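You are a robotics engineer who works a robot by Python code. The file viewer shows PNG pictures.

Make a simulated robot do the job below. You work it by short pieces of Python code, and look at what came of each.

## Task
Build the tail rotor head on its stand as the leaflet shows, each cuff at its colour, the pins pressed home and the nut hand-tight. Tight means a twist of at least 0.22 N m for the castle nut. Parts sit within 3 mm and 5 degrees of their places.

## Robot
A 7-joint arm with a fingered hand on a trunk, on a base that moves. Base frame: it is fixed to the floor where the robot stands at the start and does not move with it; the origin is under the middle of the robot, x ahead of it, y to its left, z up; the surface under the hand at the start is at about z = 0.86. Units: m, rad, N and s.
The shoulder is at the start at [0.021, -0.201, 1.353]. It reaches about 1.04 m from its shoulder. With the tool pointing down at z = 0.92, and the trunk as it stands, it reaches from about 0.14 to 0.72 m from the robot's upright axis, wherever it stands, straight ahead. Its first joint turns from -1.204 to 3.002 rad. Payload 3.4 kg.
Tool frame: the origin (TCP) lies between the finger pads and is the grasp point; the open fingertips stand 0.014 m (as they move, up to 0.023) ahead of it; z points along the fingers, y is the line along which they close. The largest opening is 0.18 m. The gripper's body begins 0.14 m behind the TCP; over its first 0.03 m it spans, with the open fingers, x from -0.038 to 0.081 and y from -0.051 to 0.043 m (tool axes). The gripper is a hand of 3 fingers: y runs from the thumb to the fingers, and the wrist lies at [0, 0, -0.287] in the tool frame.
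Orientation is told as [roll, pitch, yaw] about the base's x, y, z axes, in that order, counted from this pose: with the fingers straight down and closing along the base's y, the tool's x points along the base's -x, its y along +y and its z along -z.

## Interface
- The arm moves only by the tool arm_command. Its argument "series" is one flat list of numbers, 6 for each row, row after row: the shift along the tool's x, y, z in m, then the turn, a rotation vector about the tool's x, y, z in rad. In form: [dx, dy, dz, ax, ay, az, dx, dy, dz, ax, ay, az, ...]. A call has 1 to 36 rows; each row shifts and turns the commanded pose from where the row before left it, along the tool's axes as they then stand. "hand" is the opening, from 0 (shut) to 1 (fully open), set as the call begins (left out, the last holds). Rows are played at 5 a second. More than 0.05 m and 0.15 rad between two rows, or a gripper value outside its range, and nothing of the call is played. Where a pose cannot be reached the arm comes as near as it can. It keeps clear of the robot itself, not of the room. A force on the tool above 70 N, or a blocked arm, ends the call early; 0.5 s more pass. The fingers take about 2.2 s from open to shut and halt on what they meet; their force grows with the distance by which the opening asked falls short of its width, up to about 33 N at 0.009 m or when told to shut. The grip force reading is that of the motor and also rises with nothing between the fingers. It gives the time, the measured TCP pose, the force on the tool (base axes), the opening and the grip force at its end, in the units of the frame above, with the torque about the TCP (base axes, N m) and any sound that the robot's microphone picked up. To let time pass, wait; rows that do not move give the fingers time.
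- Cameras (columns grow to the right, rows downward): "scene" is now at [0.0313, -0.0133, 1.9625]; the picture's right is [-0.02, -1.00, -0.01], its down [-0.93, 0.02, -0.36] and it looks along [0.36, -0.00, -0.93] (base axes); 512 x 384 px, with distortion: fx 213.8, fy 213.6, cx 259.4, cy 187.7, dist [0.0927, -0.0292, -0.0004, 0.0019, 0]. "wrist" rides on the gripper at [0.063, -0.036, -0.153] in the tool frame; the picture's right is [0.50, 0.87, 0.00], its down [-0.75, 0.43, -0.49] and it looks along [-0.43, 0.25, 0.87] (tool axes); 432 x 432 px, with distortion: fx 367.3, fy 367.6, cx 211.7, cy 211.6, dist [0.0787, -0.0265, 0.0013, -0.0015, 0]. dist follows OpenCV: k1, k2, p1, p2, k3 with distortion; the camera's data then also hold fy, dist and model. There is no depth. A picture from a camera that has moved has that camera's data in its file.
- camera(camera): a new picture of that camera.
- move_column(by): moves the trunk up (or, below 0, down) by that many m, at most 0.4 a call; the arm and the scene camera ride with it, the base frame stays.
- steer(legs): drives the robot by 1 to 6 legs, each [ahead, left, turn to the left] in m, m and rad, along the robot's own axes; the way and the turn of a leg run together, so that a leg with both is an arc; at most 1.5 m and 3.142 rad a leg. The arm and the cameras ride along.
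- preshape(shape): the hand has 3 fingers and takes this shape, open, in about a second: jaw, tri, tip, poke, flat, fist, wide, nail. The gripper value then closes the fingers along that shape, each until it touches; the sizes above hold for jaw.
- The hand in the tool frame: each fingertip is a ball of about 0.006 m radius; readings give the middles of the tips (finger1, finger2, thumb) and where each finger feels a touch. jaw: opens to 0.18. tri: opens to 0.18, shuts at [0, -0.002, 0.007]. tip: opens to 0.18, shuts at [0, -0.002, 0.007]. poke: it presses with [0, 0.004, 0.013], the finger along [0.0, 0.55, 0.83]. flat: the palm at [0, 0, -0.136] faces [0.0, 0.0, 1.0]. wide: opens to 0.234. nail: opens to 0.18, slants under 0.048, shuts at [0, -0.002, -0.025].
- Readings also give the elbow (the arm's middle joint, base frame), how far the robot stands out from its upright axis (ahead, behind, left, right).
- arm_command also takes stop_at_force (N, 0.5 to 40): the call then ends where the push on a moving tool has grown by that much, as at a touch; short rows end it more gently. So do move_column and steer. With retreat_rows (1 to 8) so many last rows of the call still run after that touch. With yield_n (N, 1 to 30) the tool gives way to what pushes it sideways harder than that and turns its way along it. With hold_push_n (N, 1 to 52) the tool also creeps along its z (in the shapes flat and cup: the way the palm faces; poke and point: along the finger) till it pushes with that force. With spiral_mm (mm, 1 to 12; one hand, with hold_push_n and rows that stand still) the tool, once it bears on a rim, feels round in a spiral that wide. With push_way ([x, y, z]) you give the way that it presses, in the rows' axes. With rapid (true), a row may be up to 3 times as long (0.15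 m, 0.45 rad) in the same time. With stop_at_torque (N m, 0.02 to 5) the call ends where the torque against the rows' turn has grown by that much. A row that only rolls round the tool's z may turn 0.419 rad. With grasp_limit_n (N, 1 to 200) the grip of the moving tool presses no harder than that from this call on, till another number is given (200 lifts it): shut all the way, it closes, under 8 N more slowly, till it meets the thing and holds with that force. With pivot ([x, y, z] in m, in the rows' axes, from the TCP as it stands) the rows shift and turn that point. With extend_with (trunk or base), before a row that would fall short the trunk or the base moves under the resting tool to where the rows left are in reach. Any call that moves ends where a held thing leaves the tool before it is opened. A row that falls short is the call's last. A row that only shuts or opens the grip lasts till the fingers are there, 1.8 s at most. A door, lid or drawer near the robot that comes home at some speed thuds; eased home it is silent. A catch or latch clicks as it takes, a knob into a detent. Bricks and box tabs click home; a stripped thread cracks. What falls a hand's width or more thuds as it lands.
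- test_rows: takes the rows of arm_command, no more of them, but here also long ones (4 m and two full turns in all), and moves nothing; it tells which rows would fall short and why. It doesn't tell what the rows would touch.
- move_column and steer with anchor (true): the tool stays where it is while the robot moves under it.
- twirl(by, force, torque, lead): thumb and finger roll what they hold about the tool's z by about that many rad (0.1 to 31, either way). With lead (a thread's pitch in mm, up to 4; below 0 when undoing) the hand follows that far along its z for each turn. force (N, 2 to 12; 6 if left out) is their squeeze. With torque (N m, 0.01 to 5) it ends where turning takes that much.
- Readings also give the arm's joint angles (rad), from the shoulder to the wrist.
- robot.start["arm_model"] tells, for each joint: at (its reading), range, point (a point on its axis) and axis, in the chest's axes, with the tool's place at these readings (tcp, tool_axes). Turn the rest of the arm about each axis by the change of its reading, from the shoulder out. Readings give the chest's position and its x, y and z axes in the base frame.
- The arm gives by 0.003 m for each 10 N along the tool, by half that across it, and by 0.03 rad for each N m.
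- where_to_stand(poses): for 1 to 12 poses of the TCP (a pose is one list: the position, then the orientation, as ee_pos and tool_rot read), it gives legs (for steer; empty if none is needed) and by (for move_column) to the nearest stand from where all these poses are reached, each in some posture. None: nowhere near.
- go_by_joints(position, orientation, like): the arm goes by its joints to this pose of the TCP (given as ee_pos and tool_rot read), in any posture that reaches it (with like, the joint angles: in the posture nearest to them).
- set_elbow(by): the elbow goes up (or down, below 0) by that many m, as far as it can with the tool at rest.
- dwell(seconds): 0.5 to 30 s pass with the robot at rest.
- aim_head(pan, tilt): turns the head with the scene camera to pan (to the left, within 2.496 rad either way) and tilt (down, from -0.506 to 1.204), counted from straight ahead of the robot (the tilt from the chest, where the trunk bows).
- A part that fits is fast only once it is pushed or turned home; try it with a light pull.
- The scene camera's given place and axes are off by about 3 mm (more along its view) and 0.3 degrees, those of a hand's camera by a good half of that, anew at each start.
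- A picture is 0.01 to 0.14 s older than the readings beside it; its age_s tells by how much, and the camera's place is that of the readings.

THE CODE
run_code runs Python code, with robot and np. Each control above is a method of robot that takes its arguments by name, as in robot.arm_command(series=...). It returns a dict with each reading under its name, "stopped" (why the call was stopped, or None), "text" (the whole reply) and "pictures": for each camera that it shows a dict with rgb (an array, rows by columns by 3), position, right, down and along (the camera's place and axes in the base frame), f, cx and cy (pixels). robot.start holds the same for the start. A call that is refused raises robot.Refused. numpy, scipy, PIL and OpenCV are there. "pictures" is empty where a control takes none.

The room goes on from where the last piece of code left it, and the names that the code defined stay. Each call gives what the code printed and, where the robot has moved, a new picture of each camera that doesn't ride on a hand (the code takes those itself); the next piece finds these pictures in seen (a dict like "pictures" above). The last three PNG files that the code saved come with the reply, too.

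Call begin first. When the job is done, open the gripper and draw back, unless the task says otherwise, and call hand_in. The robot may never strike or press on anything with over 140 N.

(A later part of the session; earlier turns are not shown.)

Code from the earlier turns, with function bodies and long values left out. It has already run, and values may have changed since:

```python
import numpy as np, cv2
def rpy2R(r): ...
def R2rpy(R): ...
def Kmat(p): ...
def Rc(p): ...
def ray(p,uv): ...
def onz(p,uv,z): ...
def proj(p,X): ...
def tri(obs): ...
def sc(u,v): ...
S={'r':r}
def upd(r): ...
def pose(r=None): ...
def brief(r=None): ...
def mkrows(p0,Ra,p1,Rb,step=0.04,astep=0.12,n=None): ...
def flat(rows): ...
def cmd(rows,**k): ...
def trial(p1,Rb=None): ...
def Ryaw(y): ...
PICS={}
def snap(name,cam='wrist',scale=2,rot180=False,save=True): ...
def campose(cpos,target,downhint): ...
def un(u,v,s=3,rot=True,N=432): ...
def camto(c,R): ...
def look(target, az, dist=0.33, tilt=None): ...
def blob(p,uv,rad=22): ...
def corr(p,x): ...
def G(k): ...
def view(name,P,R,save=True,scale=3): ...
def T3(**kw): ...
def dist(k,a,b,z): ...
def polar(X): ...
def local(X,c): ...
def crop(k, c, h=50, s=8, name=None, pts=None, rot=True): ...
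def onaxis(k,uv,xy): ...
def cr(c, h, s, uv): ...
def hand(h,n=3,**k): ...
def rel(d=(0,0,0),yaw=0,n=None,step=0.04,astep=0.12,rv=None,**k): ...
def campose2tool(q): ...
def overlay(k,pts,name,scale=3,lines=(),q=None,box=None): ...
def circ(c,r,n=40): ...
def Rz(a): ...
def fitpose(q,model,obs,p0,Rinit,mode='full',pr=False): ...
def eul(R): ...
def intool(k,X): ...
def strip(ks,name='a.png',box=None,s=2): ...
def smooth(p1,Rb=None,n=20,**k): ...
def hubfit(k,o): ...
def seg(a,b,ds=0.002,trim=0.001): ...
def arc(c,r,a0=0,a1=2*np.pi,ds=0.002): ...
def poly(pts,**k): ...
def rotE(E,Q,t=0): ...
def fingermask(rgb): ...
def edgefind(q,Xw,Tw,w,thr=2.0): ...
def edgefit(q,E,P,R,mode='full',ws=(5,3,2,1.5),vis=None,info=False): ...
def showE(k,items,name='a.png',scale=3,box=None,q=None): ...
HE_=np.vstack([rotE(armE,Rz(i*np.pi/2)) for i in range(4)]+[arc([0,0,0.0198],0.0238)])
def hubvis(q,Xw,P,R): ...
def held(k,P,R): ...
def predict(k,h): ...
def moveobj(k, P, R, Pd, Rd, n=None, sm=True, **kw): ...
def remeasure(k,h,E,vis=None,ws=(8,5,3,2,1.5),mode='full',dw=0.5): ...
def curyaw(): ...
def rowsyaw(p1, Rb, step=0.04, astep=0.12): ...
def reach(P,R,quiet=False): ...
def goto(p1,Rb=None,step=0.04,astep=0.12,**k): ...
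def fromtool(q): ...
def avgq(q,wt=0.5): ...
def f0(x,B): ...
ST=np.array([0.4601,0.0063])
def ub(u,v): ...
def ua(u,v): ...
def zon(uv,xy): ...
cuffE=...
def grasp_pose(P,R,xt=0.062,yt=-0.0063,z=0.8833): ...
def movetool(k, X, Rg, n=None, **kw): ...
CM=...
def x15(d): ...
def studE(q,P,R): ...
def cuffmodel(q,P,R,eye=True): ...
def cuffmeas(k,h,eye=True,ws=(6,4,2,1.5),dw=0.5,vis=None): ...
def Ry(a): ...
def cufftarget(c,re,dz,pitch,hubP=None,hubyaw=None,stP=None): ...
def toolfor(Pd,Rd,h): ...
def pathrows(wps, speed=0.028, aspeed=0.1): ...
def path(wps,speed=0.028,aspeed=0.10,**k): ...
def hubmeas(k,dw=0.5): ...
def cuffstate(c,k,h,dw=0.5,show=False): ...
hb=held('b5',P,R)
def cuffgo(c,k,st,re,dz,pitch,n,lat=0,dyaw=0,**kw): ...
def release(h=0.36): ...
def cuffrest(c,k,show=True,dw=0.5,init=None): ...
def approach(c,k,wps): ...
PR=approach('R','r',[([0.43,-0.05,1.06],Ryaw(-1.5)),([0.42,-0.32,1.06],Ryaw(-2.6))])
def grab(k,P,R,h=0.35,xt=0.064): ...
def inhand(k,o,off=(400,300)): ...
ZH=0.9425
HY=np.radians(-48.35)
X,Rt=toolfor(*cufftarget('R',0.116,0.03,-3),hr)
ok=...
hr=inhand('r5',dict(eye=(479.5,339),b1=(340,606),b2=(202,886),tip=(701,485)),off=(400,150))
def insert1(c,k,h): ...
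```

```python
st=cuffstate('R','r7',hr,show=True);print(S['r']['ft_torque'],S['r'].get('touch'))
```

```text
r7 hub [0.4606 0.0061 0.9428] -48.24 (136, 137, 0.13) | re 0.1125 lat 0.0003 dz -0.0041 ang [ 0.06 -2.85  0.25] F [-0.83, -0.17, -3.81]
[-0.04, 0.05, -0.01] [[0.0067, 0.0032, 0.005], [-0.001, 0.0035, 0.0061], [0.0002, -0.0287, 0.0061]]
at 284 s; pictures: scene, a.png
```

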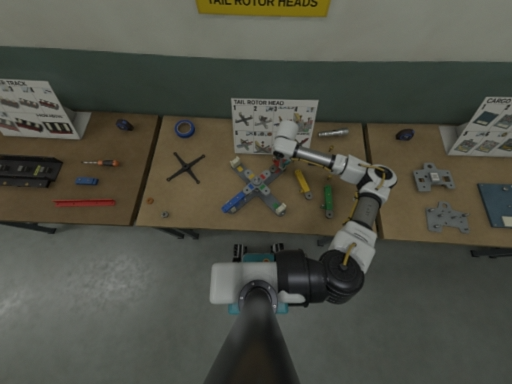

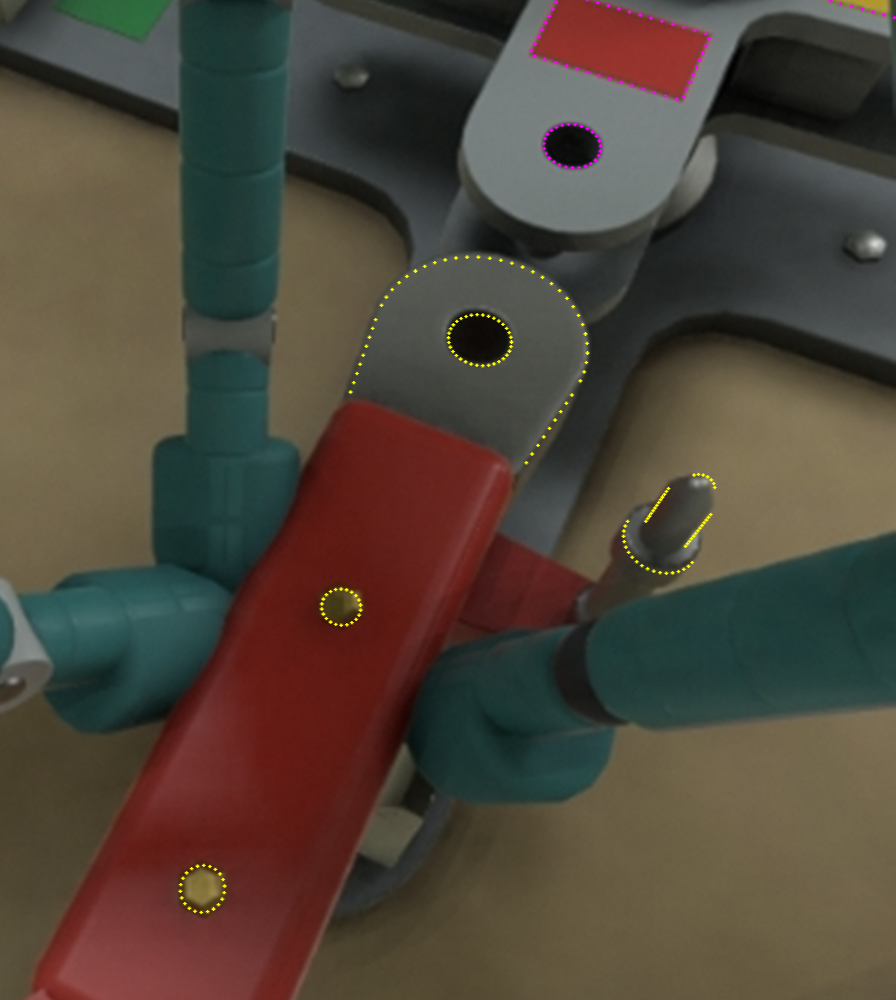

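```python
cuffgo('R','r7',st,0.110,-0.0059,-3,4,lat=-0.0002,dyaw=0.0,stop_at_force=3)
st=cuffstate('R','r8',hr)
r=cuffgo('R','r8',st,0.094,-0.0061,-3,10,lat=0,dyaw=0,stop_at_force=3)
st=cuffstate('R','r9',hr)
def insert2(c,k,h,st,dyaw=0):
    if cuffgo(c,k+'9',st,0.085,-0.0068,-1.0,5,dyaw=dyaw,stop_at_force=3)['stopped']: return cuffstate(c,k+'10',h,show=True)
    st=cuffstate(c,k+'10',h)
    if cuffgo(c,k+'10',st,0.071,-0.0070,-0.8,8,dyaw=dyaw,stop_at_force=3)['stopped']: return cuffstate(c,k+'11',h,show=True)
    st=cuffstate(c,k+'11',h)
    cuffgo(c,k+'11',st,0.0688,-0.0082,-0.1,4,lat=0.0005,dyaw=dyaw,stop_at_force=5)
    return cuffstate(c,k+'12',h,show=True)
if not r['stopped']: st=insert2('R','r',hr,st)
```

```text
r8 hub [0.4611 0.0064 0.9434] -48.3 (133, 133, 0.13) | re 0.1102 lat 0.0001 dz -0.0066 ang [-0.01 -2.96  0.29] F [-0.12, -0.24, -3.32]
r9 hub [0.4598 0.0071 0.9428] -48.34 (176, 182, 0.12) | re 0.0935 lat 0.0005 dz -0.0058 ang [ 0.26 -3.1  -0.24] F [0.23, -0.15, -4.16]
r10 hub [0.4612 0.006  0.9446] -48.33 (197, 204, 0.13) | re 0.0854 lat -0.0001 dz -0.0070 ang [-0.06 -1.04 -0.24] F [-0.16, -0.15, -3.62]
r11 hub [0.4612 0.0071 0.9434] -48.31 (226, 231, 0.12) | re 0.0707 lat -0.0003 dz -0.0070 ang [-0.23 -0.91  0.29] F [-0.52, 0.17, -3.49]
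r12 hub [0.4607 0.0064 0.9423] -48.26 (227, 236, 0.11) | re 0.0692 lat 0.0010 dz -0.0073 ang [ 0.31  0.   -0.35] F [-0.06, -1.24, -2.2]
at 294 s; pictures: scene, a.png
```

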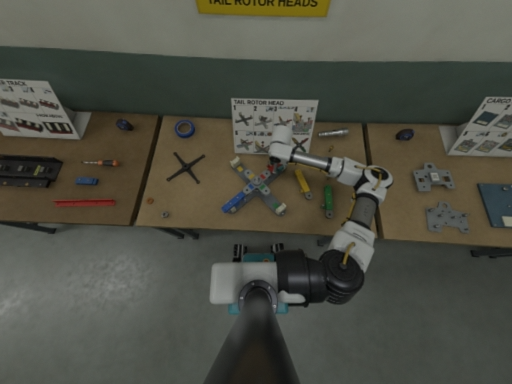

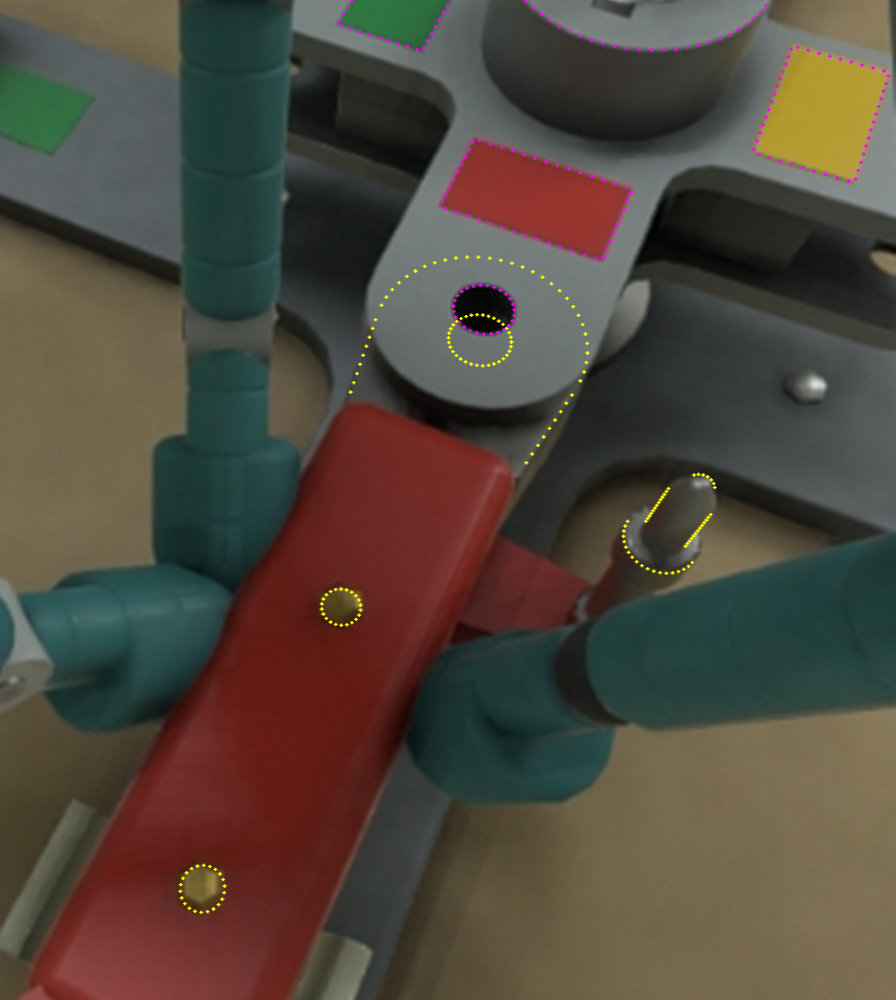

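```python
rel([0,0,-0.0008],n=2);st=cuffstate('R','r12',hr)
r=release();brief()
st=cuffrest('R','r13')
```

```text
r12 hub [0.4607 0.0063 0.9422] -48.25 (227, 238, 0.12) | re 0.0691 lat 0.0009 dz -0.0073 ang [ 0.33 -0.   -0.33] F [-0.66, -1.09, -0.01]
t 300.8 pos [0.5378, -0.0997, 0.9377] rot [-0.023, 0.027, 2.211] F [0.3, -0.2, -0.7] T [0.0, -0.03, -0.03] w 0.0655 gf 0.0 stop None
r13 R hub [0.4619 0.0064 0.9438] -48.29 (223, 233, 0.12) cuff offset [-0.0004  0.0003  0.    ] [ 0.    0.   -0.52] (58, 89, 0.34)
at 301 s; pictures: scene, a.png
```

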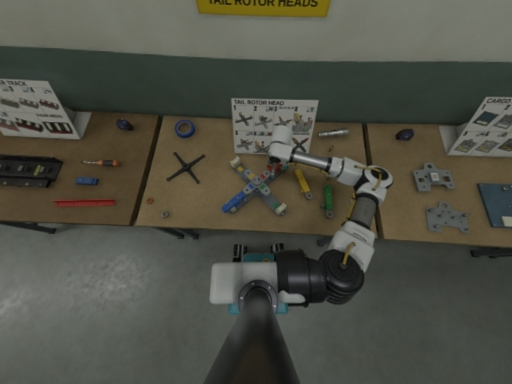

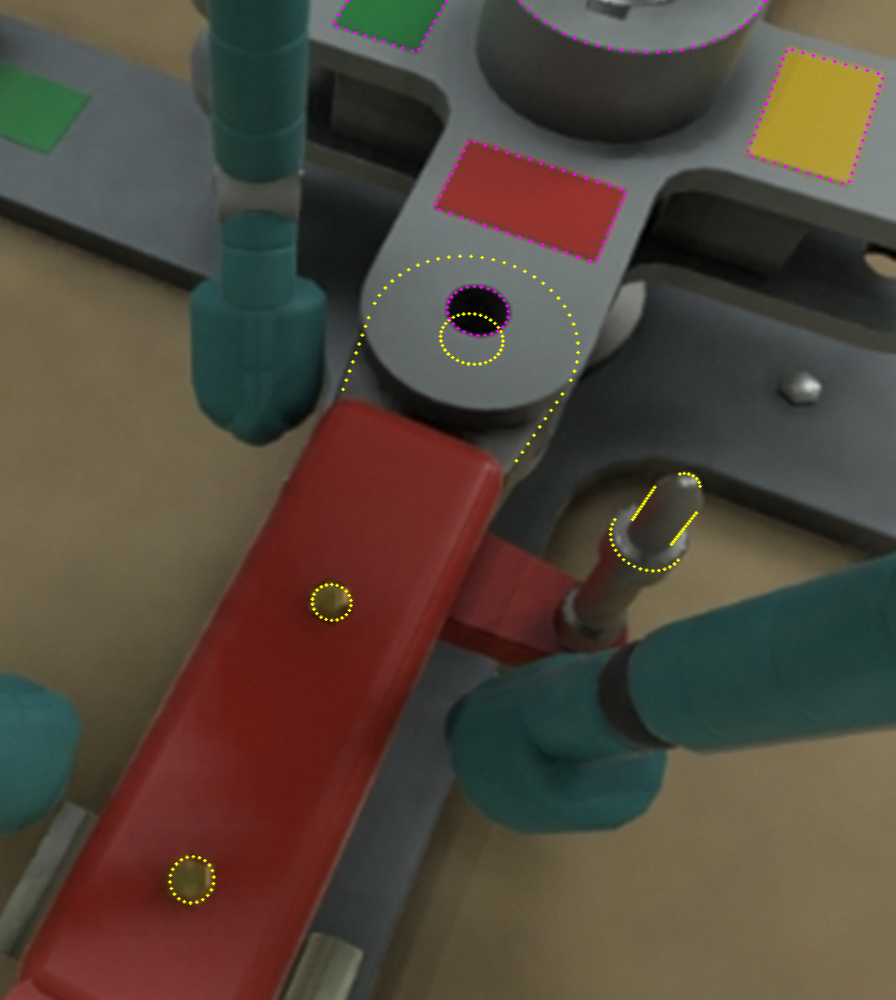

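```python
rel([0,0,0.04],n=4,stop_at_force=3);brief();rel([0,0,0.08],n=3)
ok=path([([0.50,-0.22,1.06],Ryaw(1.0)),([0.47,-0.3,1.06],Ryaw(-0.6))],aspeed=0.13)
PR=approach('G','g',[([0.42,-0.35,1.06],Ryaw(-2.2))])
```

```text
t 303.4 pos [0.5355, -0.1022, 0.9755] rot [-0.023, 0.027, 2.211] F [0.0, -0.5, 0.3] T [0.03, -0.04, 0.01] w 0.0655 gf 0.0 stop None
[ 0.3008 -0.3596  0.8792] [ 0.      0.     -3.9356] (124, 135, 0.26)
t 320.0 pos [0.3648, -0.371, 0.932] rot [0.002, 0.0, 3.069] F [-0.9, 0.0, 1.0] T [0.0, -0.02, 0.0] w 0.0722 gf 0.0 stop None
[ 0.3003 -0.3587  0.8792] [ 0.      0.     -4.0451] (116, 135, 0.31) [-0.0649 -0.0067  0.0523]
at 320 s; pictures: scene, a.png
```

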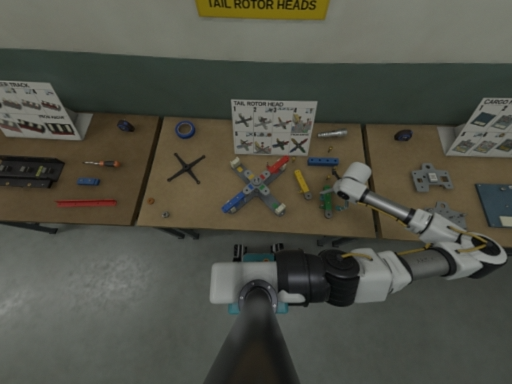

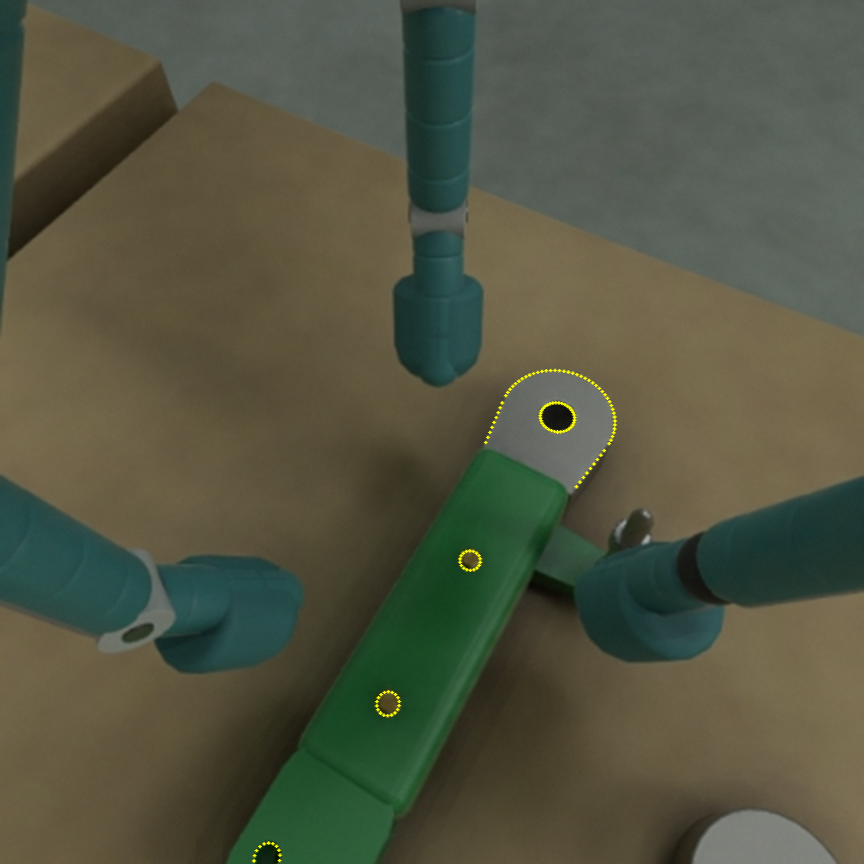

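```python
grab('g',*PR)
```

```text
[ 0.2997 -0.3581  0.8771] [ 0.      0.     -3.8109] (110, 129, 0.27)
t 324.8 pos [0.3618, -0.3695, 0.8803] rot [-0.001, -0.003, 3.073] F [-0.4, -0.6, 0.6] T [0.0, -0.02, -0.02] w 0.0623 gf 0.1 stop None
t 328.1 pos [0.3617, -0.3698, 0.8799] rot [0.001, -0.004, 3.073] F [-0.1, 0.2, 0.1] T [-0.04, -0.01, -0.02] w 0.0369 gf 32.4 stop None
[[0.0025, 0.008, 0.0032], [-0.0072, 0.0078, 0.0014], [-0.001, -0.03, 0.006]] [[0.0009, 0.0047, 0.0062], [-0.0062, 0.0045, 0.0049], [-0.0003, -0.0281, 0.0064]]
t 332.8 pos [0.3636, -0.3702, 0.9089] rot [0.001, -0.003, 3.073] F [0.5, 0.1, -3.3] T [-0.07, 0.01, -0.02] w 0.0367 gf 33.3 stop None
[0.04, 0.26, -3.69] [[0.0003, 0.0076, 0.0032], [-0.0071, 0.0067, 0.0029], [-0.0005, -0.0309, 0.0062]]
at 333 s; pictures: scene, a.png
```

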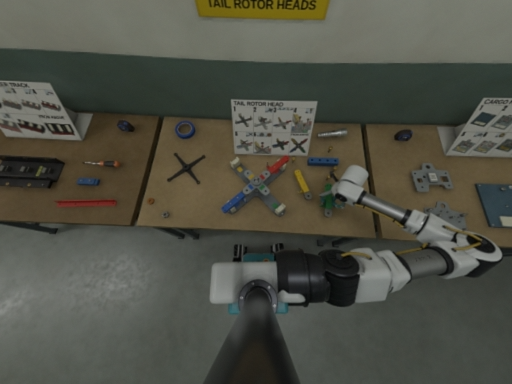

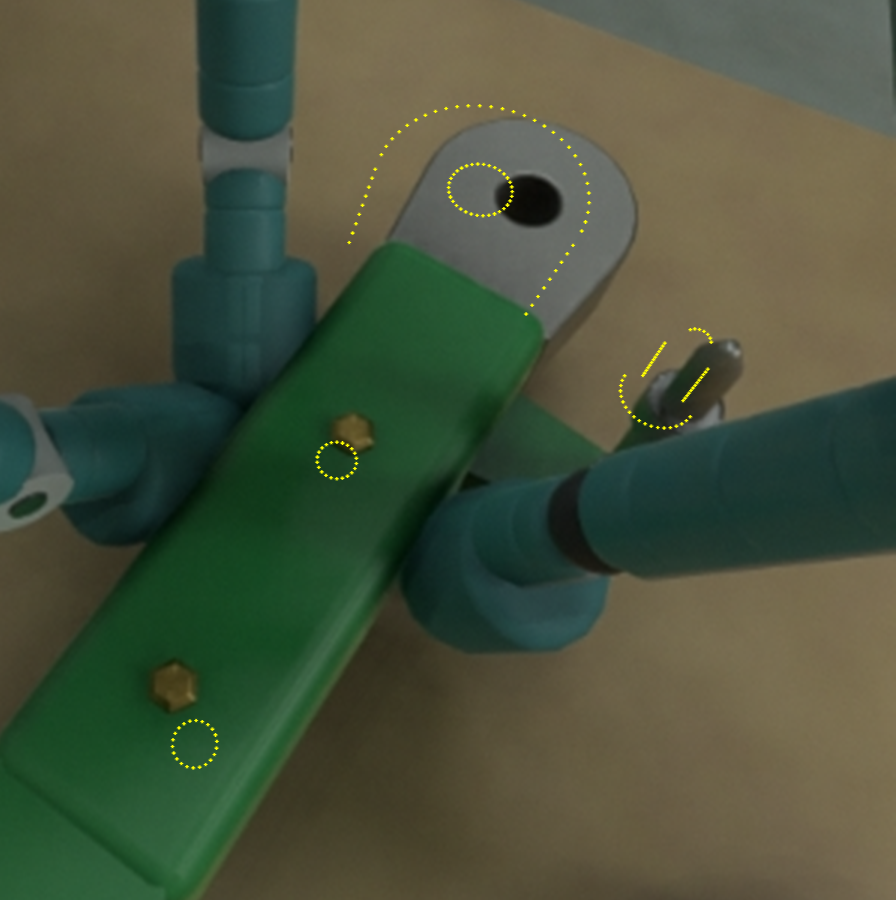

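```python
hg=inhand('g4',dict(eye=(528.5,200),b1=(353,433),b2=(175,685),tip=(728,351)))
smooth(pose()[0]+[0.02,0,0.14],n=14)
X,Rt=toolfor(*cufftarget('G',0.116,0.03,-3),hg);print(X,R2rpy(Rt))
ok=path([([0.44,-0.33,1.05],Ryaw(-2.0)),([0.44,-0.25,1.05],Ryaw(-0.5)),([0.40,-0.2,1.05],Ryaw(0.6))],aspeed=0.125)
ok=ok and path([([0.36,-0.14,1.02],Rt),(X,Rt)])
brief();print(S['r']['joint angles'])
if ok: st=cuffstate('G','g5',hg,show=True)
```

```text
[-0.0651 -0.0167  0.002 ] [178.0402   0.7715   4.3263] 0.027603902074495673
[ 0.3149 -0.1041  0.9766] [-0.0312  0.0414  0.7838]
NOT MOVED would fall short: row 5, 6, 7, 8, 9 (row 5: joint 4, 6 at its end (1 is at the shoulder); short by 0.012 m and 0.035 rad; another posture of the arm reaches the last pose; with extend_with the robot looks for a place from which the rows are in reach)
fingertips at the last pose, as now bent (base frame): [[0.308, -0.101, 0.974], [0.314, -0.096, 0.974], [0.336, -0.128, 0.972]]
t 343.5 pos [0.3999, -0.1996, 1.0492] rot [0.005, -0.007, 0.6] F [-0.3, 0.1, -2.9] T [0.07, 0.08, 0.0] w 0.036 gf 33.1 stop None
[1.103, 1.044, -1.112, 2.452, 1.454, -1.773, -0.831]
at 343 s; pictures: scene
```

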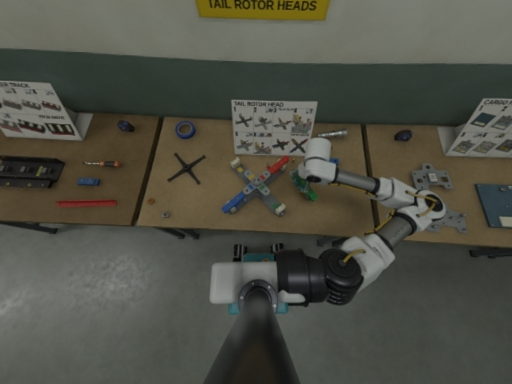

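```python
r=upd(robot.steer(legs=[[-0.07,0,0]]));brief();print(r['robot x, y, heading'])
ok=path([([0.33,-0.13,1.03],Rt),(X,Rt)])
brief();print(S['r']['joint angles'])
if ok: st=cuffstate('G','g5',hg,show=True)
```

```text
t 345.1 pos [0.3316, -0.1996, 1.0502] rot [0.0, 0.0, 0.598] F [0.5, 0.3, -3.8] T [0.06, 0.06, 0.03] w 0.0358 gf 32.9 stop None
[-0.0677, 0.0098, -0.007]
t 347.2 pos [0.315, -0.1061, 0.977] rot [-0.029, 0.042, 0.786] F [-0.4, -0.3, -3.5] T [0.03, 0.04, 0.04] w 0.0358 gf 32.6 stop None
[1.134, 0.777, -1.424, 2.407, 1.241, -1.74, -0.771]
g5 hub [0.4606 0.0068 0.9421] -48.36 (237, 248, 0.16) | re 0.1178 lat -0.0005 dz 0.0306 ang [-0.16 -2.83  0.13] F [-0.09, 0.05, -3.53]
at 348 s; pictures: scene, a.png
```

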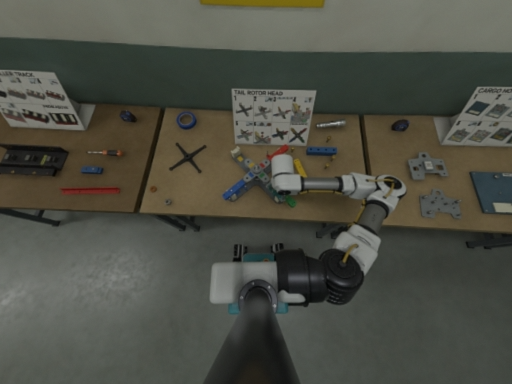

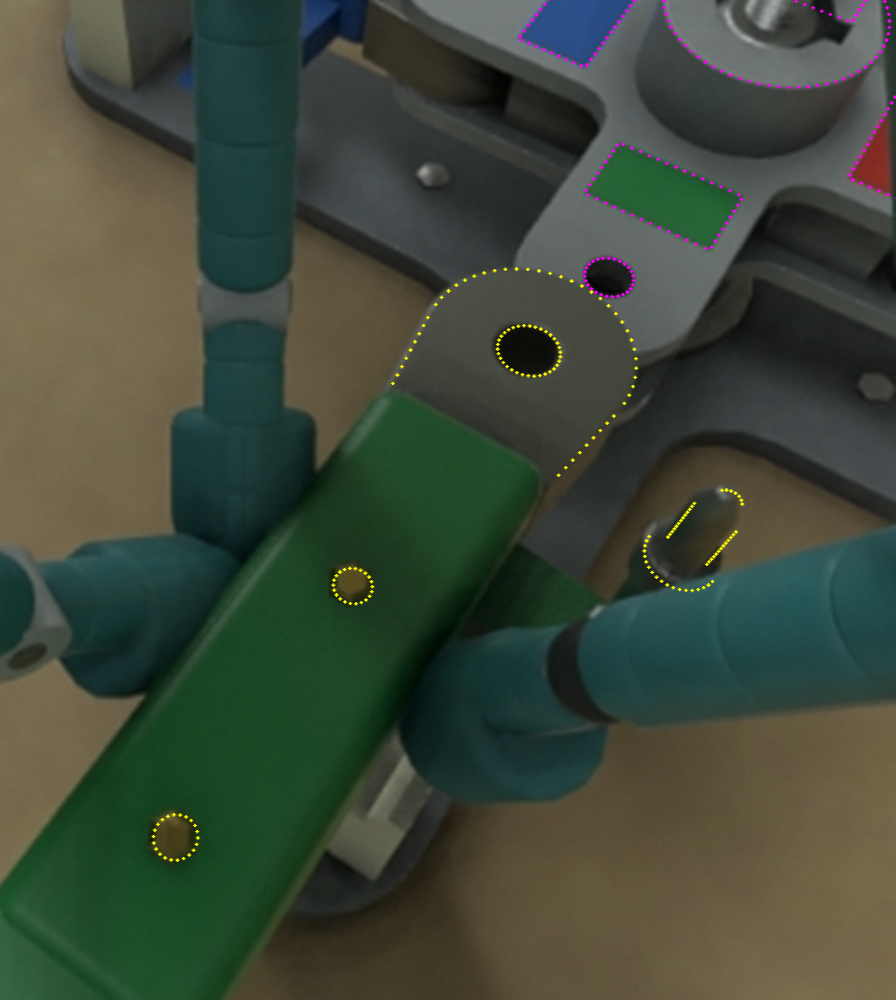

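```python
hg=inhand('g5',dict(eye=(527,349),b1=(351,583),b2=(174,834),tip=(725,499)),off=(400,150))
def insert1(c,k,h,pt=-3.6):
    st=cuffstate(c,k+'5',h,dw=0)
    if cuffgo(c,k+'5',st,0.113,0.005,pt,5,dyaw=0.1,stop_at_force=3)['stopped']: return cuffstate(c,k+'6',h,show=True)
    st=cuffstate(c,k+'6',h)
    if cuffgo(c,k+'6',st,0.112,-0.0055,pt,6,dyaw=0.1,stop_at_force=3)['stopped']: return cuffstate(c,k+'7',h,show=True)
    st=cuffstate(c,k+'7',h)
    if cuffgo(c,k+'7',st,0.110,-0.0057,pt,2,dyaw=0.1,stop_at_force=3)['stopped']: return cuffstate(c,k+'8',h,show=True)
    st=cuffstate(c,k+'8',h)
    cuffgo(c,k+'8',st,0.094,-0.0061,-3,10,dyaw=0.1,stop_at_force=3)
    return cuffstate(c,k+'9',h,show=True)
st=insert1('G','g',hg)
```

```text
[-0.0652 -0.0164  0.002 ] [178.2552   0.6642   4.253 ] 0.13070740039570883
g5 hub [0.4606 0.0068 0.9421] -48.36 (234, 247, 0.16) | re 0.1178 lat -0.0009 dz 0.0305 ang [ 0.06 -2.72  0.21] F [-0.09, 0.05, -3.53]
g6 hub [0.4619 0.0054 0.943 ] -48.37 (163, 165, 0.12) | re 0.1130 lat -0.0017 dz 0.0034 ang [ 0.16 -3.75  0.19] F [0.08, -0.18, -3.69]
g7 hub [0.4631 0.0068 0.9422] -48.29 (119, 119, 0.08) | re 0.1124 lat -0.0002 dz -0.0048 ang [ 0.26 -3.82  0.08] F [0.05, 0.47, -3.67]
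g8 hub [0.4612 0.0064 0.9427] -48.32 (125, 125, 0.1) | re 0.1101 lat 0.0004 dz -0.0050 ang [-0.43 -3.59  0.15] F [0.08, -0.2, -3.35]
g9 hub [0.461  0.0052 0.9423] -48.29 (173, 176, 0.14) | re 0.0934 lat 0.0004 dz -0.0068 ang [-0.04 -2.76 -0.31] F [-0.51, 0.3, -3.68]
at 356 s; pictures: scene, a.png
```

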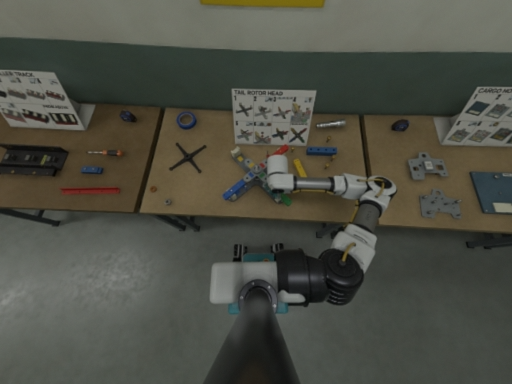

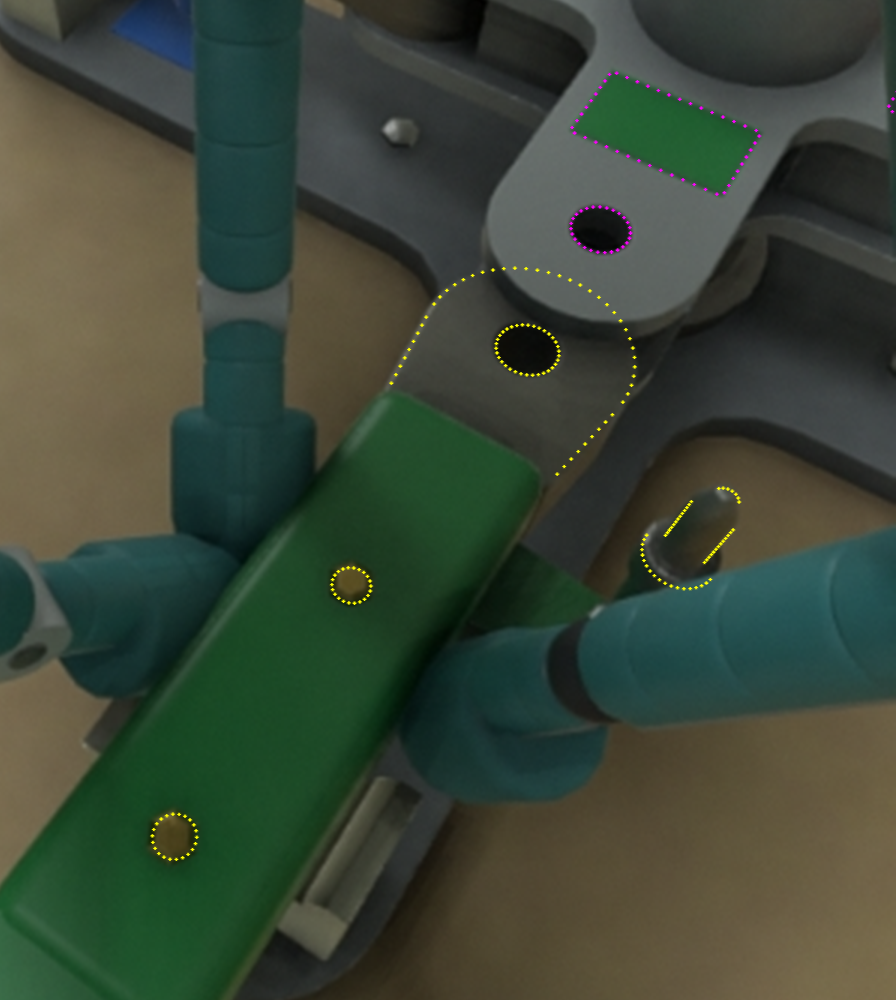

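```python
st=insert2('G','g',hg,st)
```

```text
g10 hub [0.4615 0.0063 0.9418] -48.25 (196, 214, 0.18) | re 0.0846 lat 0.0004 dz -0.0064 ang [ 0.49 -1.1   0.17] F [-0.57, 0.29, -3.34]
g11 hub [0.4616 0.0062 0.944 ] -48.32 (226, 244, 0.14) | re 0.0702 lat -0.0005 dz -0.0077 ang [-0.33 -0.66  0.23] F [-0.12, -0.32, -3.15]
g12 hub [0.4608 0.0058 0.9415] -48.28 (229, 248, 0.17) | re 0.0692 lat 0.0011 dz -0.0072 ang [ 0.03 -0.1  -0.3 ] F [-0.18, 0.07, -3.57]
at 362 s; pictures: scene, a.png
```

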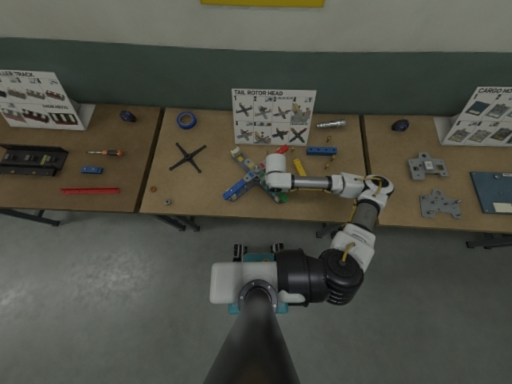

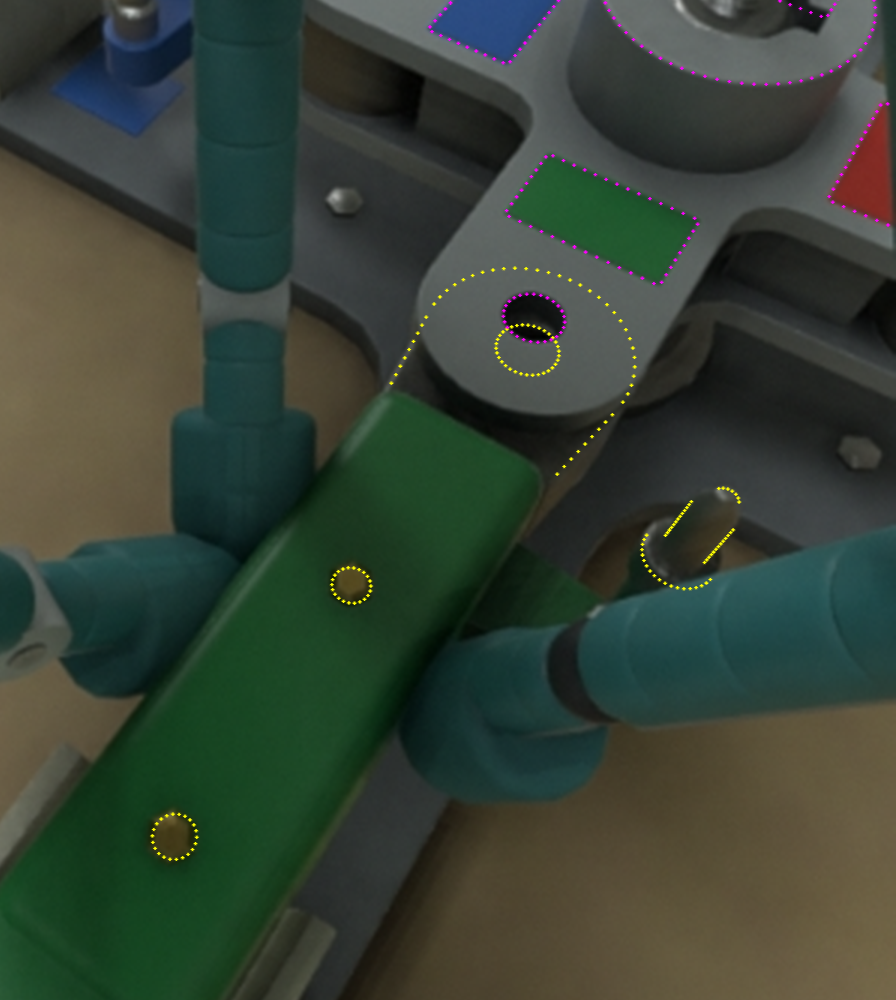

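```python
def setdown(c,k,h,st,lat=0.0003):
    cuffgo(c,k+'12',st,0.0688,-0.0082,0,3,lat=lat,stop_at_force=5)
    st=cuffstate(c,k+'12',h)
    for i in range(4):
        if S['r']['mean force'][2]>-0.7: break
        rel([0,0,-0.0008],n=2);st=cuffstate(c,k+'12',h)
    release();brief()
    return cuffrest(c,k+'13')
st=setdown('G','g',hg,st)
```

```text
g12 hub [0.4613 0.006  0.9426] -48.38 (240, 254, 0.17) | re 0.0693 lat -0.0005 dz -0.0077 ang [-0.07  0.02  0.13] F [0.18, 0.02, -1.47]
g12 hub [0.4612 0.0059 0.9427] -48.39 (233, 249, 0.18) | re 0.0692 lat -0.0004 dz -0.0079 ang [-0.09  0.01  0.14] F [0.02, -0.07, -0.02]
t 371.3 pos [0.3516, -0.0755, 0.9371] rot [-0.029, -0.008, 0.785] F [-1.2, 1.1, 0.4] T [0.0, 0.05, -0.04] w 0.0646 gf 0.0 stop None
g13 G hub [0.4613 0.0072 0.9429] -48.47 (239, 253, 0.15) cuff offset [ 0.0017 -0.0015  0.    ] [0.   0.   0.98] (30, 55, 0.45)
at 372 s; pictures: scene, a.png
```

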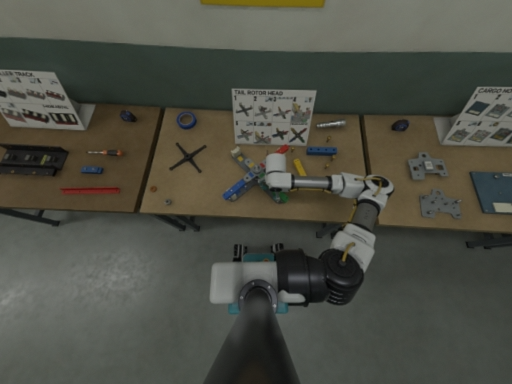

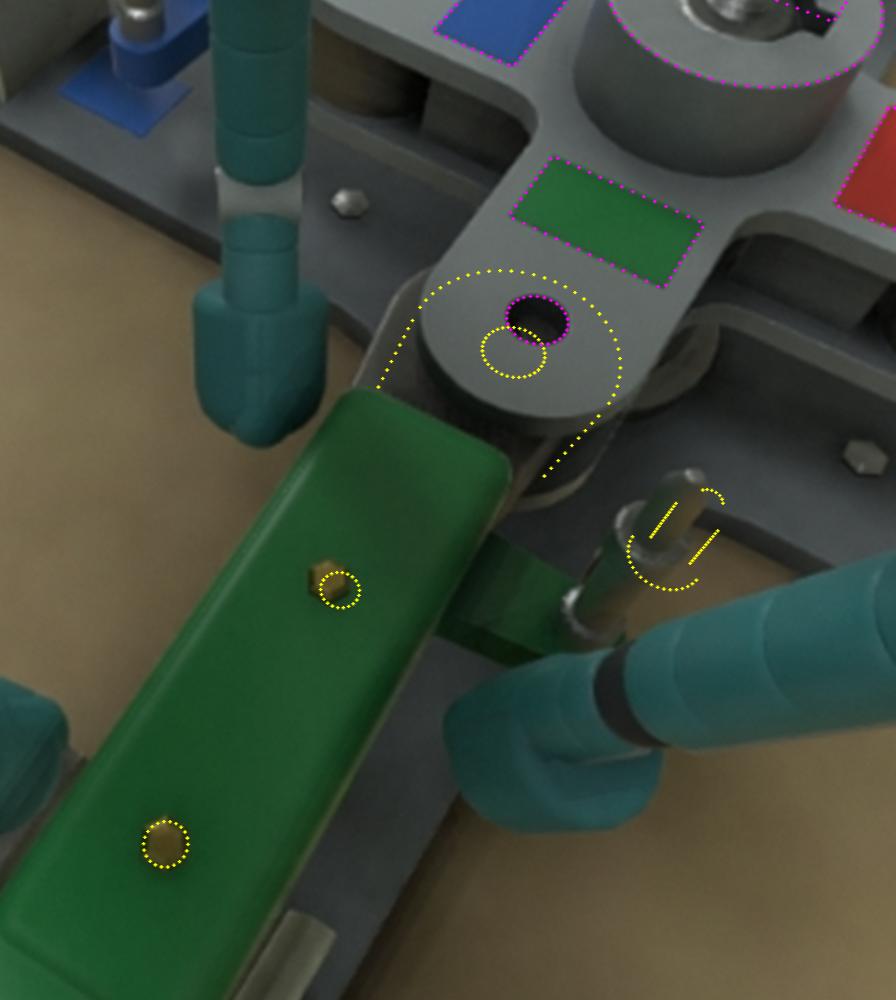

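```python
def cuffman(c,k,o,off=(400,150),st=None):
    q=G(k);Ph,Rh,e=edgefit(q,HE_,np.r_[ST,ZH],Rz(HY),vis=hubvis,mode='xyzyaw',ws=(5,3,2,1.5));yh=np.radians(eul(Rh)[2])
    P0,R0_=cufftarget(c,0.0685,-0.0082,0,Ph,yh)
    P,R,e=fitpose(q,CM,{n:(u+off[0],v+off[1]) for n,(u,v) in o.items()},P0,R0_,mode='xyyaw',pr=True)
    print('offset',R0_.T@(P-P0),np.round(eul(R0_.T@R),2));return Ph,yh,P,R
def tipsin(k,P,R):
    pt,Rt=campose2tool(PICS[k]);return np.array([R.T@(pt+Rt@np.array(t)-P) for t in S['r']['fingertips']])
st=cuffman('G','g13',dict(b1=(328,580),b2=(163,842),tip=(692,478)))
print(tipsin('g13',*st[2:]),S['r'].get('touch'))
```

```text
{'b1': [-0.1, 0.0], 'b2': [-0.5, 0.2], 'tip': [0.5, -0.4]}
offset [ 0.0018 -0.0062  0.    ] [0.   0.   3.51]
[[ 0.0999 -0.0277 -0.0053]
 [ 0.0317 -0.0277 -0.0055]
 [ 0.0632  0.0304 -0.0036]] [[0.0347, 0.0143, 0.007], None, None]
at 372 s; pictures: none, as the robot has not moved
```

```python
Ph,yh,P,R=st
def pivotmove(k,pv,d,dyaw,n=3,**kw):
    pt,Rt=campose2tool(PICS[k]);D=Rz(dyaw);p1=pv+D@(pt-pv)+d
    return rel(p1-pt,yaw=dyaw,n=n,**kw)
f2=P+R@tipsin('g13',P,R)[1]
rel(R@[-0.002,0,0.002],n=2)
r=pivotmove('g13',f2,R@[0.003,0.005,0],np.radians(-10),n=5,stop_at_force=4);brief();print(r.get('touch'))
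def track(c,k,st,show=False):
    s2=cuffrest(c,k,show=show,init=st[2:]);print('tips',np.round(tipsin(k,*s2[2:]),4).tolist(),S['r'].get('touch'),S['r'].get('mean force'));return s2
st=track('G','g14',st)
rel(R@[0,0.003,0],n=3,stop_at_force=4);st=track('G','g15',st,show=True)
```

```text
t 374.0 pos [0.348, -0.0765, 0.9357] rot [-0.027, -0.015, 0.613] F [-0.5, -0.4, -1.0] T [0.01, 0.03, 0.0] w 0.0646 gf 0.0 stop None
None
g14 G hub [0.4601 0.0062 0.9437] -48.37 (220, 226, 0.12) cuff offset [ 0.0008 -0.0059 -0.0008] [0.   0.   3.51] (65, 89, 0.3)
tips [[0.1007, -0.0327, -0.0056], [0.0341, -0.0231, -0.0049], [0.075, 0.0287, -0.0031]] None [0.12, -0.21, 0.16]
g15 G hub [0.4614 0.0062 0.9441] -48.46 (218, 223, 0.1) cuff offset [ 0.0005 -0.0058 -0.0012] [0.   0.   3.39] (63, 88, 0.3)
tips [[0.1009, -0.0299, -0.0054], [0.0343, -0.0216, -0.0053], [0.0749, 0.0314, -0.003]] [None, [-0.0345, 0.0139, 0.0082], None] [-0.48, 0.38, -0.27]
at 376 s; pictures: scene, a.png
```

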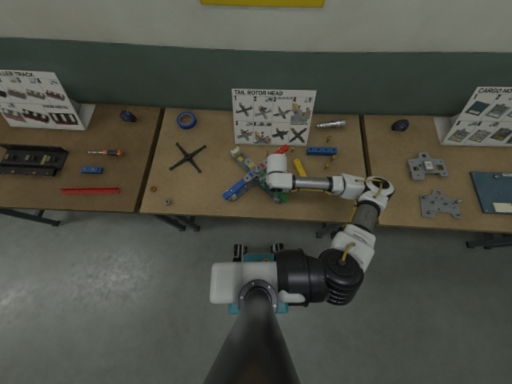

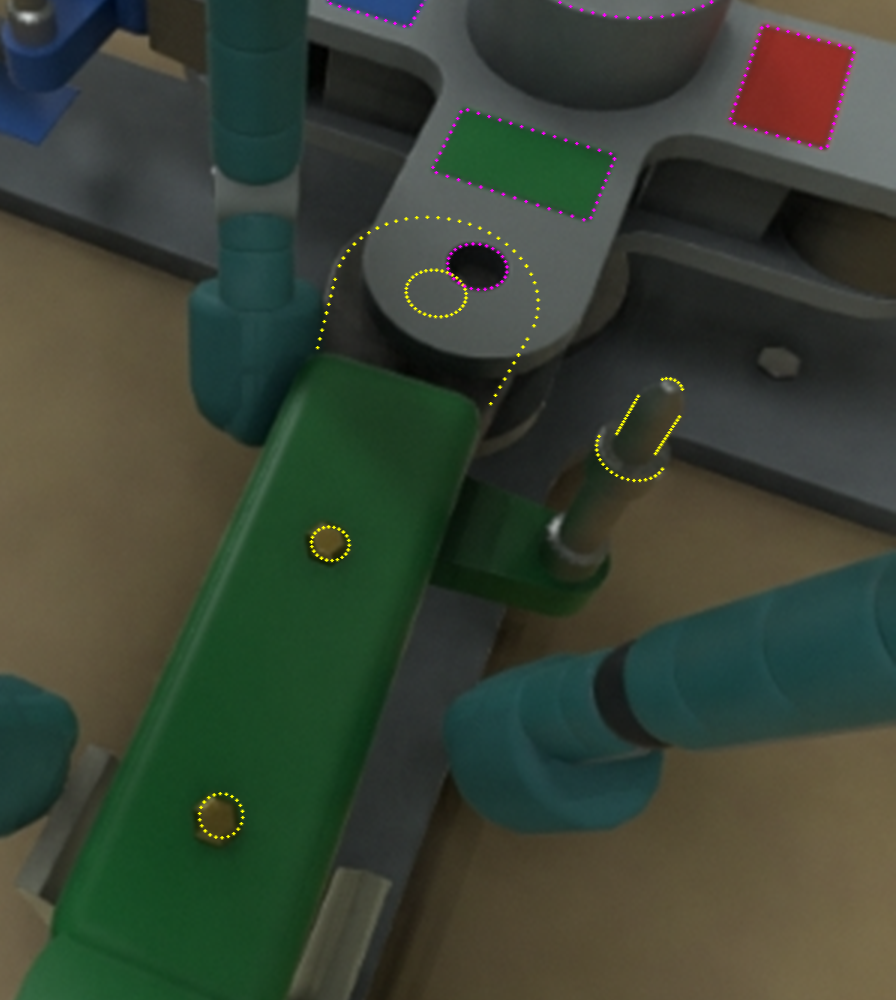

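```python
def cuffrest(c,k,show=True,dw=0.5,init=None):
    Ph,yh,e=hubmeas(k,dw);q=G(k);P0,R0_=cufftarget(c,0.0685,-0.0082,0,Ph,yh)
    if init is None: P,R=P0,R0_
    else: P,R=P0+R0_@np.r_[init[0][:2],0],R0_@Rz(np.radians(init[1]))
    P,R,e2=edgefit(q,cuffmodel(q,P,R,eye=False),P,R,mode='xyyaw',ws=(5,3,2,1.5))
    OFF[c]=(R0_.T@(P-P0),eul(R0_.T@R)[2])
    print(k,c,'hub yaw',round(np.degrees(yh),2),e,'cuff offset mm',np.round(OFF[c][0][:2]*1000,1),round(OFF[c][1],2),e2)
    if show: showE(k,[(cuffmodel(q,P,R),P,R),(HE_,Ph,Rz(yh))],scale=3,box=(400,150,1296,1150))
    return Ph,yh,P,R
OFF={'G':(np.array([0.001,-0.0058,0]),3.4)}
def track(c,k,show=False):
    s2=cuffrest(c,k,show=show,init=OFF[c]);print('   tips',np.round(tipsin(k,*s2[2:]),4).tolist(),S['r'].get('touch'),S['r'].get('mean force'));return s2
Ph,yh,P,R=st;f2=P+R@tipsin('g15',P,R)[1]
pivotmove('g15',f2,np.zeros(3),np.radians(-7),n=3,stop_at_force=4);st=track('G','g16')
for i in range(6):
    lat=OFF['G'][0][1]
    if lat>-0.0006: break
    d=min(0.0015,-lat*0.6);rel(R@[-0.3*d,d,0],n=2);st=track('G','g17',show=True)
```

```text
g16 G hub yaw -48.55 (225, 229, 0.16) cuff offset mm [ 1.1 -4.4] 2.35 (58, 88, 0.36)
   tips [[0.0992, -0.0376, -0.0059], [0.0327, -0.0213, -0.0061], [0.0801, 0.0262, -0.0031]] [None, [-0.0354, 0.0137, 0.0078], None] [-0.18, 0.88, -0.12]
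g17 G hub yaw -48.42 (227, 232, 0.14) cuff offset mm [ 1.1 -3.1] 2.11 (57, 86, 0.29)
   tips [[0.0997, -0.0369, -0.0054], [0.0325, -0.0204, -0.0054], [0.0802, 0.0268, -0.0027]] [None, [-0.0348, 0.014, 0.0085], None] [-0.29, 0.59, 0.41]
g17 G hub yaw -48.46 (232, 237, 0.16) cuff offset mm [ 1.8 -3.7] 2.78 (26, 67, 0.77)
   tips [[0.0977, -0.0359, -0.006], [0.0327, -0.0189, -0.0047], [0.0791, 0.0281, -0.0032]] [None, [-0.0352, 0.0139, 0.0075], None] [-0.73, 0.83, -0.52]
g17 G hub yaw -48.48 (232, 239, 0.16) cuff offset mm [ 1.7 -2.7] 2.42 (35, 73, 0.69)
   tips [[0.098, -0.0348, -0.0055], [0.0317, -0.0187, -0.0058], [0.079, 0.029, -0.0029]] [None, [-0.0352, 0.0143, 0.0086], None] [-0.76, 0.35, 0.38]
g17 G hub yaw -48.47 (241, 245, 0.15) cuff offset mm [ 1.6 -1.3] 1.51 (32, 58, 0.48)
   tips [[0.097, -0.0334, -0.0058], [0.0312, -0.0177, -0.0054], [0.077, 0.0302, -0.003]] [None, [-0.0341, 0.0151, 0.0073], None] [-0.75, 0.21, 0.05]
g17 G hub yaw -48.39 (244, 245, 0.14) cuff offset mm [1.  1.2] 0.0 (29, 59, 0.64)
   tips [[0.0983, -0.0321, -0.0058], [0.0315, -0.0186, -0.0043], [0.0765, 0.0309, -0.0031]] [None, [-0.0351, 0.014, 0.0067], None] [-0.62, 0.81, -0.1]
at 384 s; pictures: scene, a.png
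```

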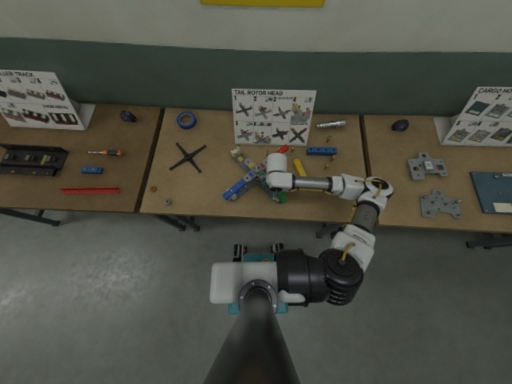

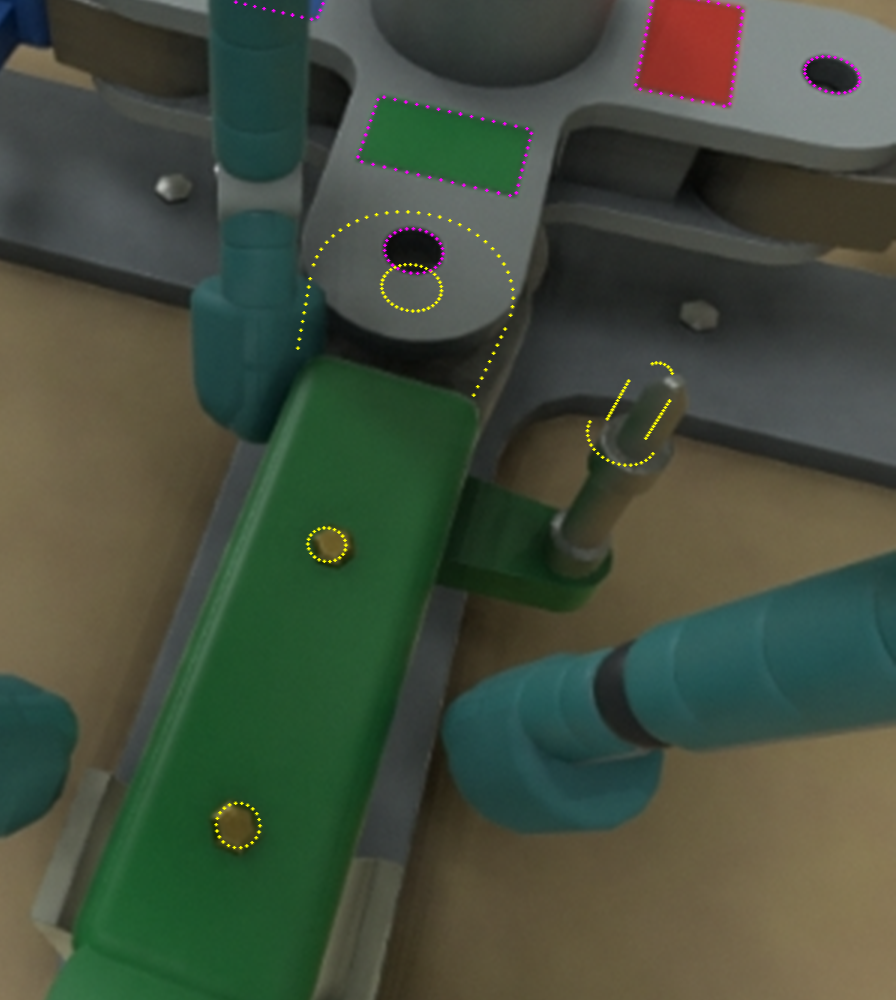

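```python
st=cuffman('G','g17',dict(b1=(331,546),b2=(236,825),tip=(673,384)))
print(tipsin('g17',*st[2:]))
```

```text
{'b1': [-0.8, 0.2], 'b2': [0.1, -0.1], 'tip': [0.6, -0.2]}
offset [0.0014 0.0041 0.    ] [ 0.   0.  -1.7]
[[ 0.0988 -0.0321 -0.0058]
 [ 0.0317 -0.0206 -0.0043]
 [ 0.0753  0.0302 -0.0031]]
at 384 s; pictures: none, as the robot has not moved
```

```python
def cuffrest(c,k,show=True,dw=0.5,init=None,take=True):
    if take: Ph,yh,e=hubmeas(k,dw)
    else:
        Ph,Rh,e=edgefit(G(k),HE_,np.r_[ST,ZH],Rz(HY),vis=hubvis,mode='xyzyaw',ws=(5,3,2,1.5));yh=np.radians(eul(Rh)[2])
    q=G(k);P0,R0_=cufftarget(c,0.0685,-0.0082,0,Ph,yh);res=[]
    for lat in np.arange(-0.007,0.0071,0.002):
        for dx in (-0.001,0.0015):
            P,R=P0+R0_@[dx,lat,0],R0_@Rz(-lat/0.111)
            try: P,R,e2=edgefit(q,cuffmodel(q,P,R,eye=False),P,R,mode='xyyaw',ws=(3,2,1.5))
            except Exception: continue
            res.append((e2[0]-e2[2],P,R,e2))
    _,P,R,e2=max(res,key=lambda t:t[0])
    OFF[c]=(R0_.T@(P-P0),eul(R0_.T@R)[2])
    print(k,c,'hub yaw',round(np.degrees(yh),2),e,'cuff offset mm',np.round(OFF[c][0][:2]*1000,1),round(OFF[c][1],2),e2)
    if show: showE(k,[(cuffmodel(q,P,R),P,R),(HE_,Ph,Rz(yh))],scale=3,box=(400,150,1296,1150))
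    return Ph,yh,P,R
for k in ['g13','g15','g17']: st=cuffrest('G',k,show=False,take=False)
Ph,yh,P,R=st
rel(R@[0,-0.003,0],n=2)
upd(robot.dwell(seconds=0.5));snap('g18',save=False)
a=np.arctan2(R[1,0],R[0,0]);X=P+R@[0.061,0.026-0.039,0];X[2]=P[2]+0.003
movetool('g18',X,Ryaw(a+np.pi),n=6,stop_at_force=3);st=track('G','g19',show=True)
```

```text
g13 G hub yaw -48.47 (239, 253, 0.15) cuff offset mm [ 1.5 -5.9] 3.48 (64, 101, 0.42)
g15 G hub yaw -48.46 (218, 223, 0.1) cuff offset mm [ 1.6 -6. ] 3.53 (58, 96, 0.45)
g17 G hub yaw -48.39 (244, 245, 0.14) cuff offset mm [0.9 4.7] -1.89 (62, 86, 0.32)
g19 G hub yaw -48.36 (242, 252, 0.12) cuff offset mm [0.9 5.5] -2.54 (61, 90, 0.4)
   tips [[0.0945, -0.0294, -0.003], [0.0264, -0.0314, -0.003], [0.0591, 0.027, -0.0028]] None [-0.16, -0.3, 0.14]
at 388 s; pictures: scene, a.png
```

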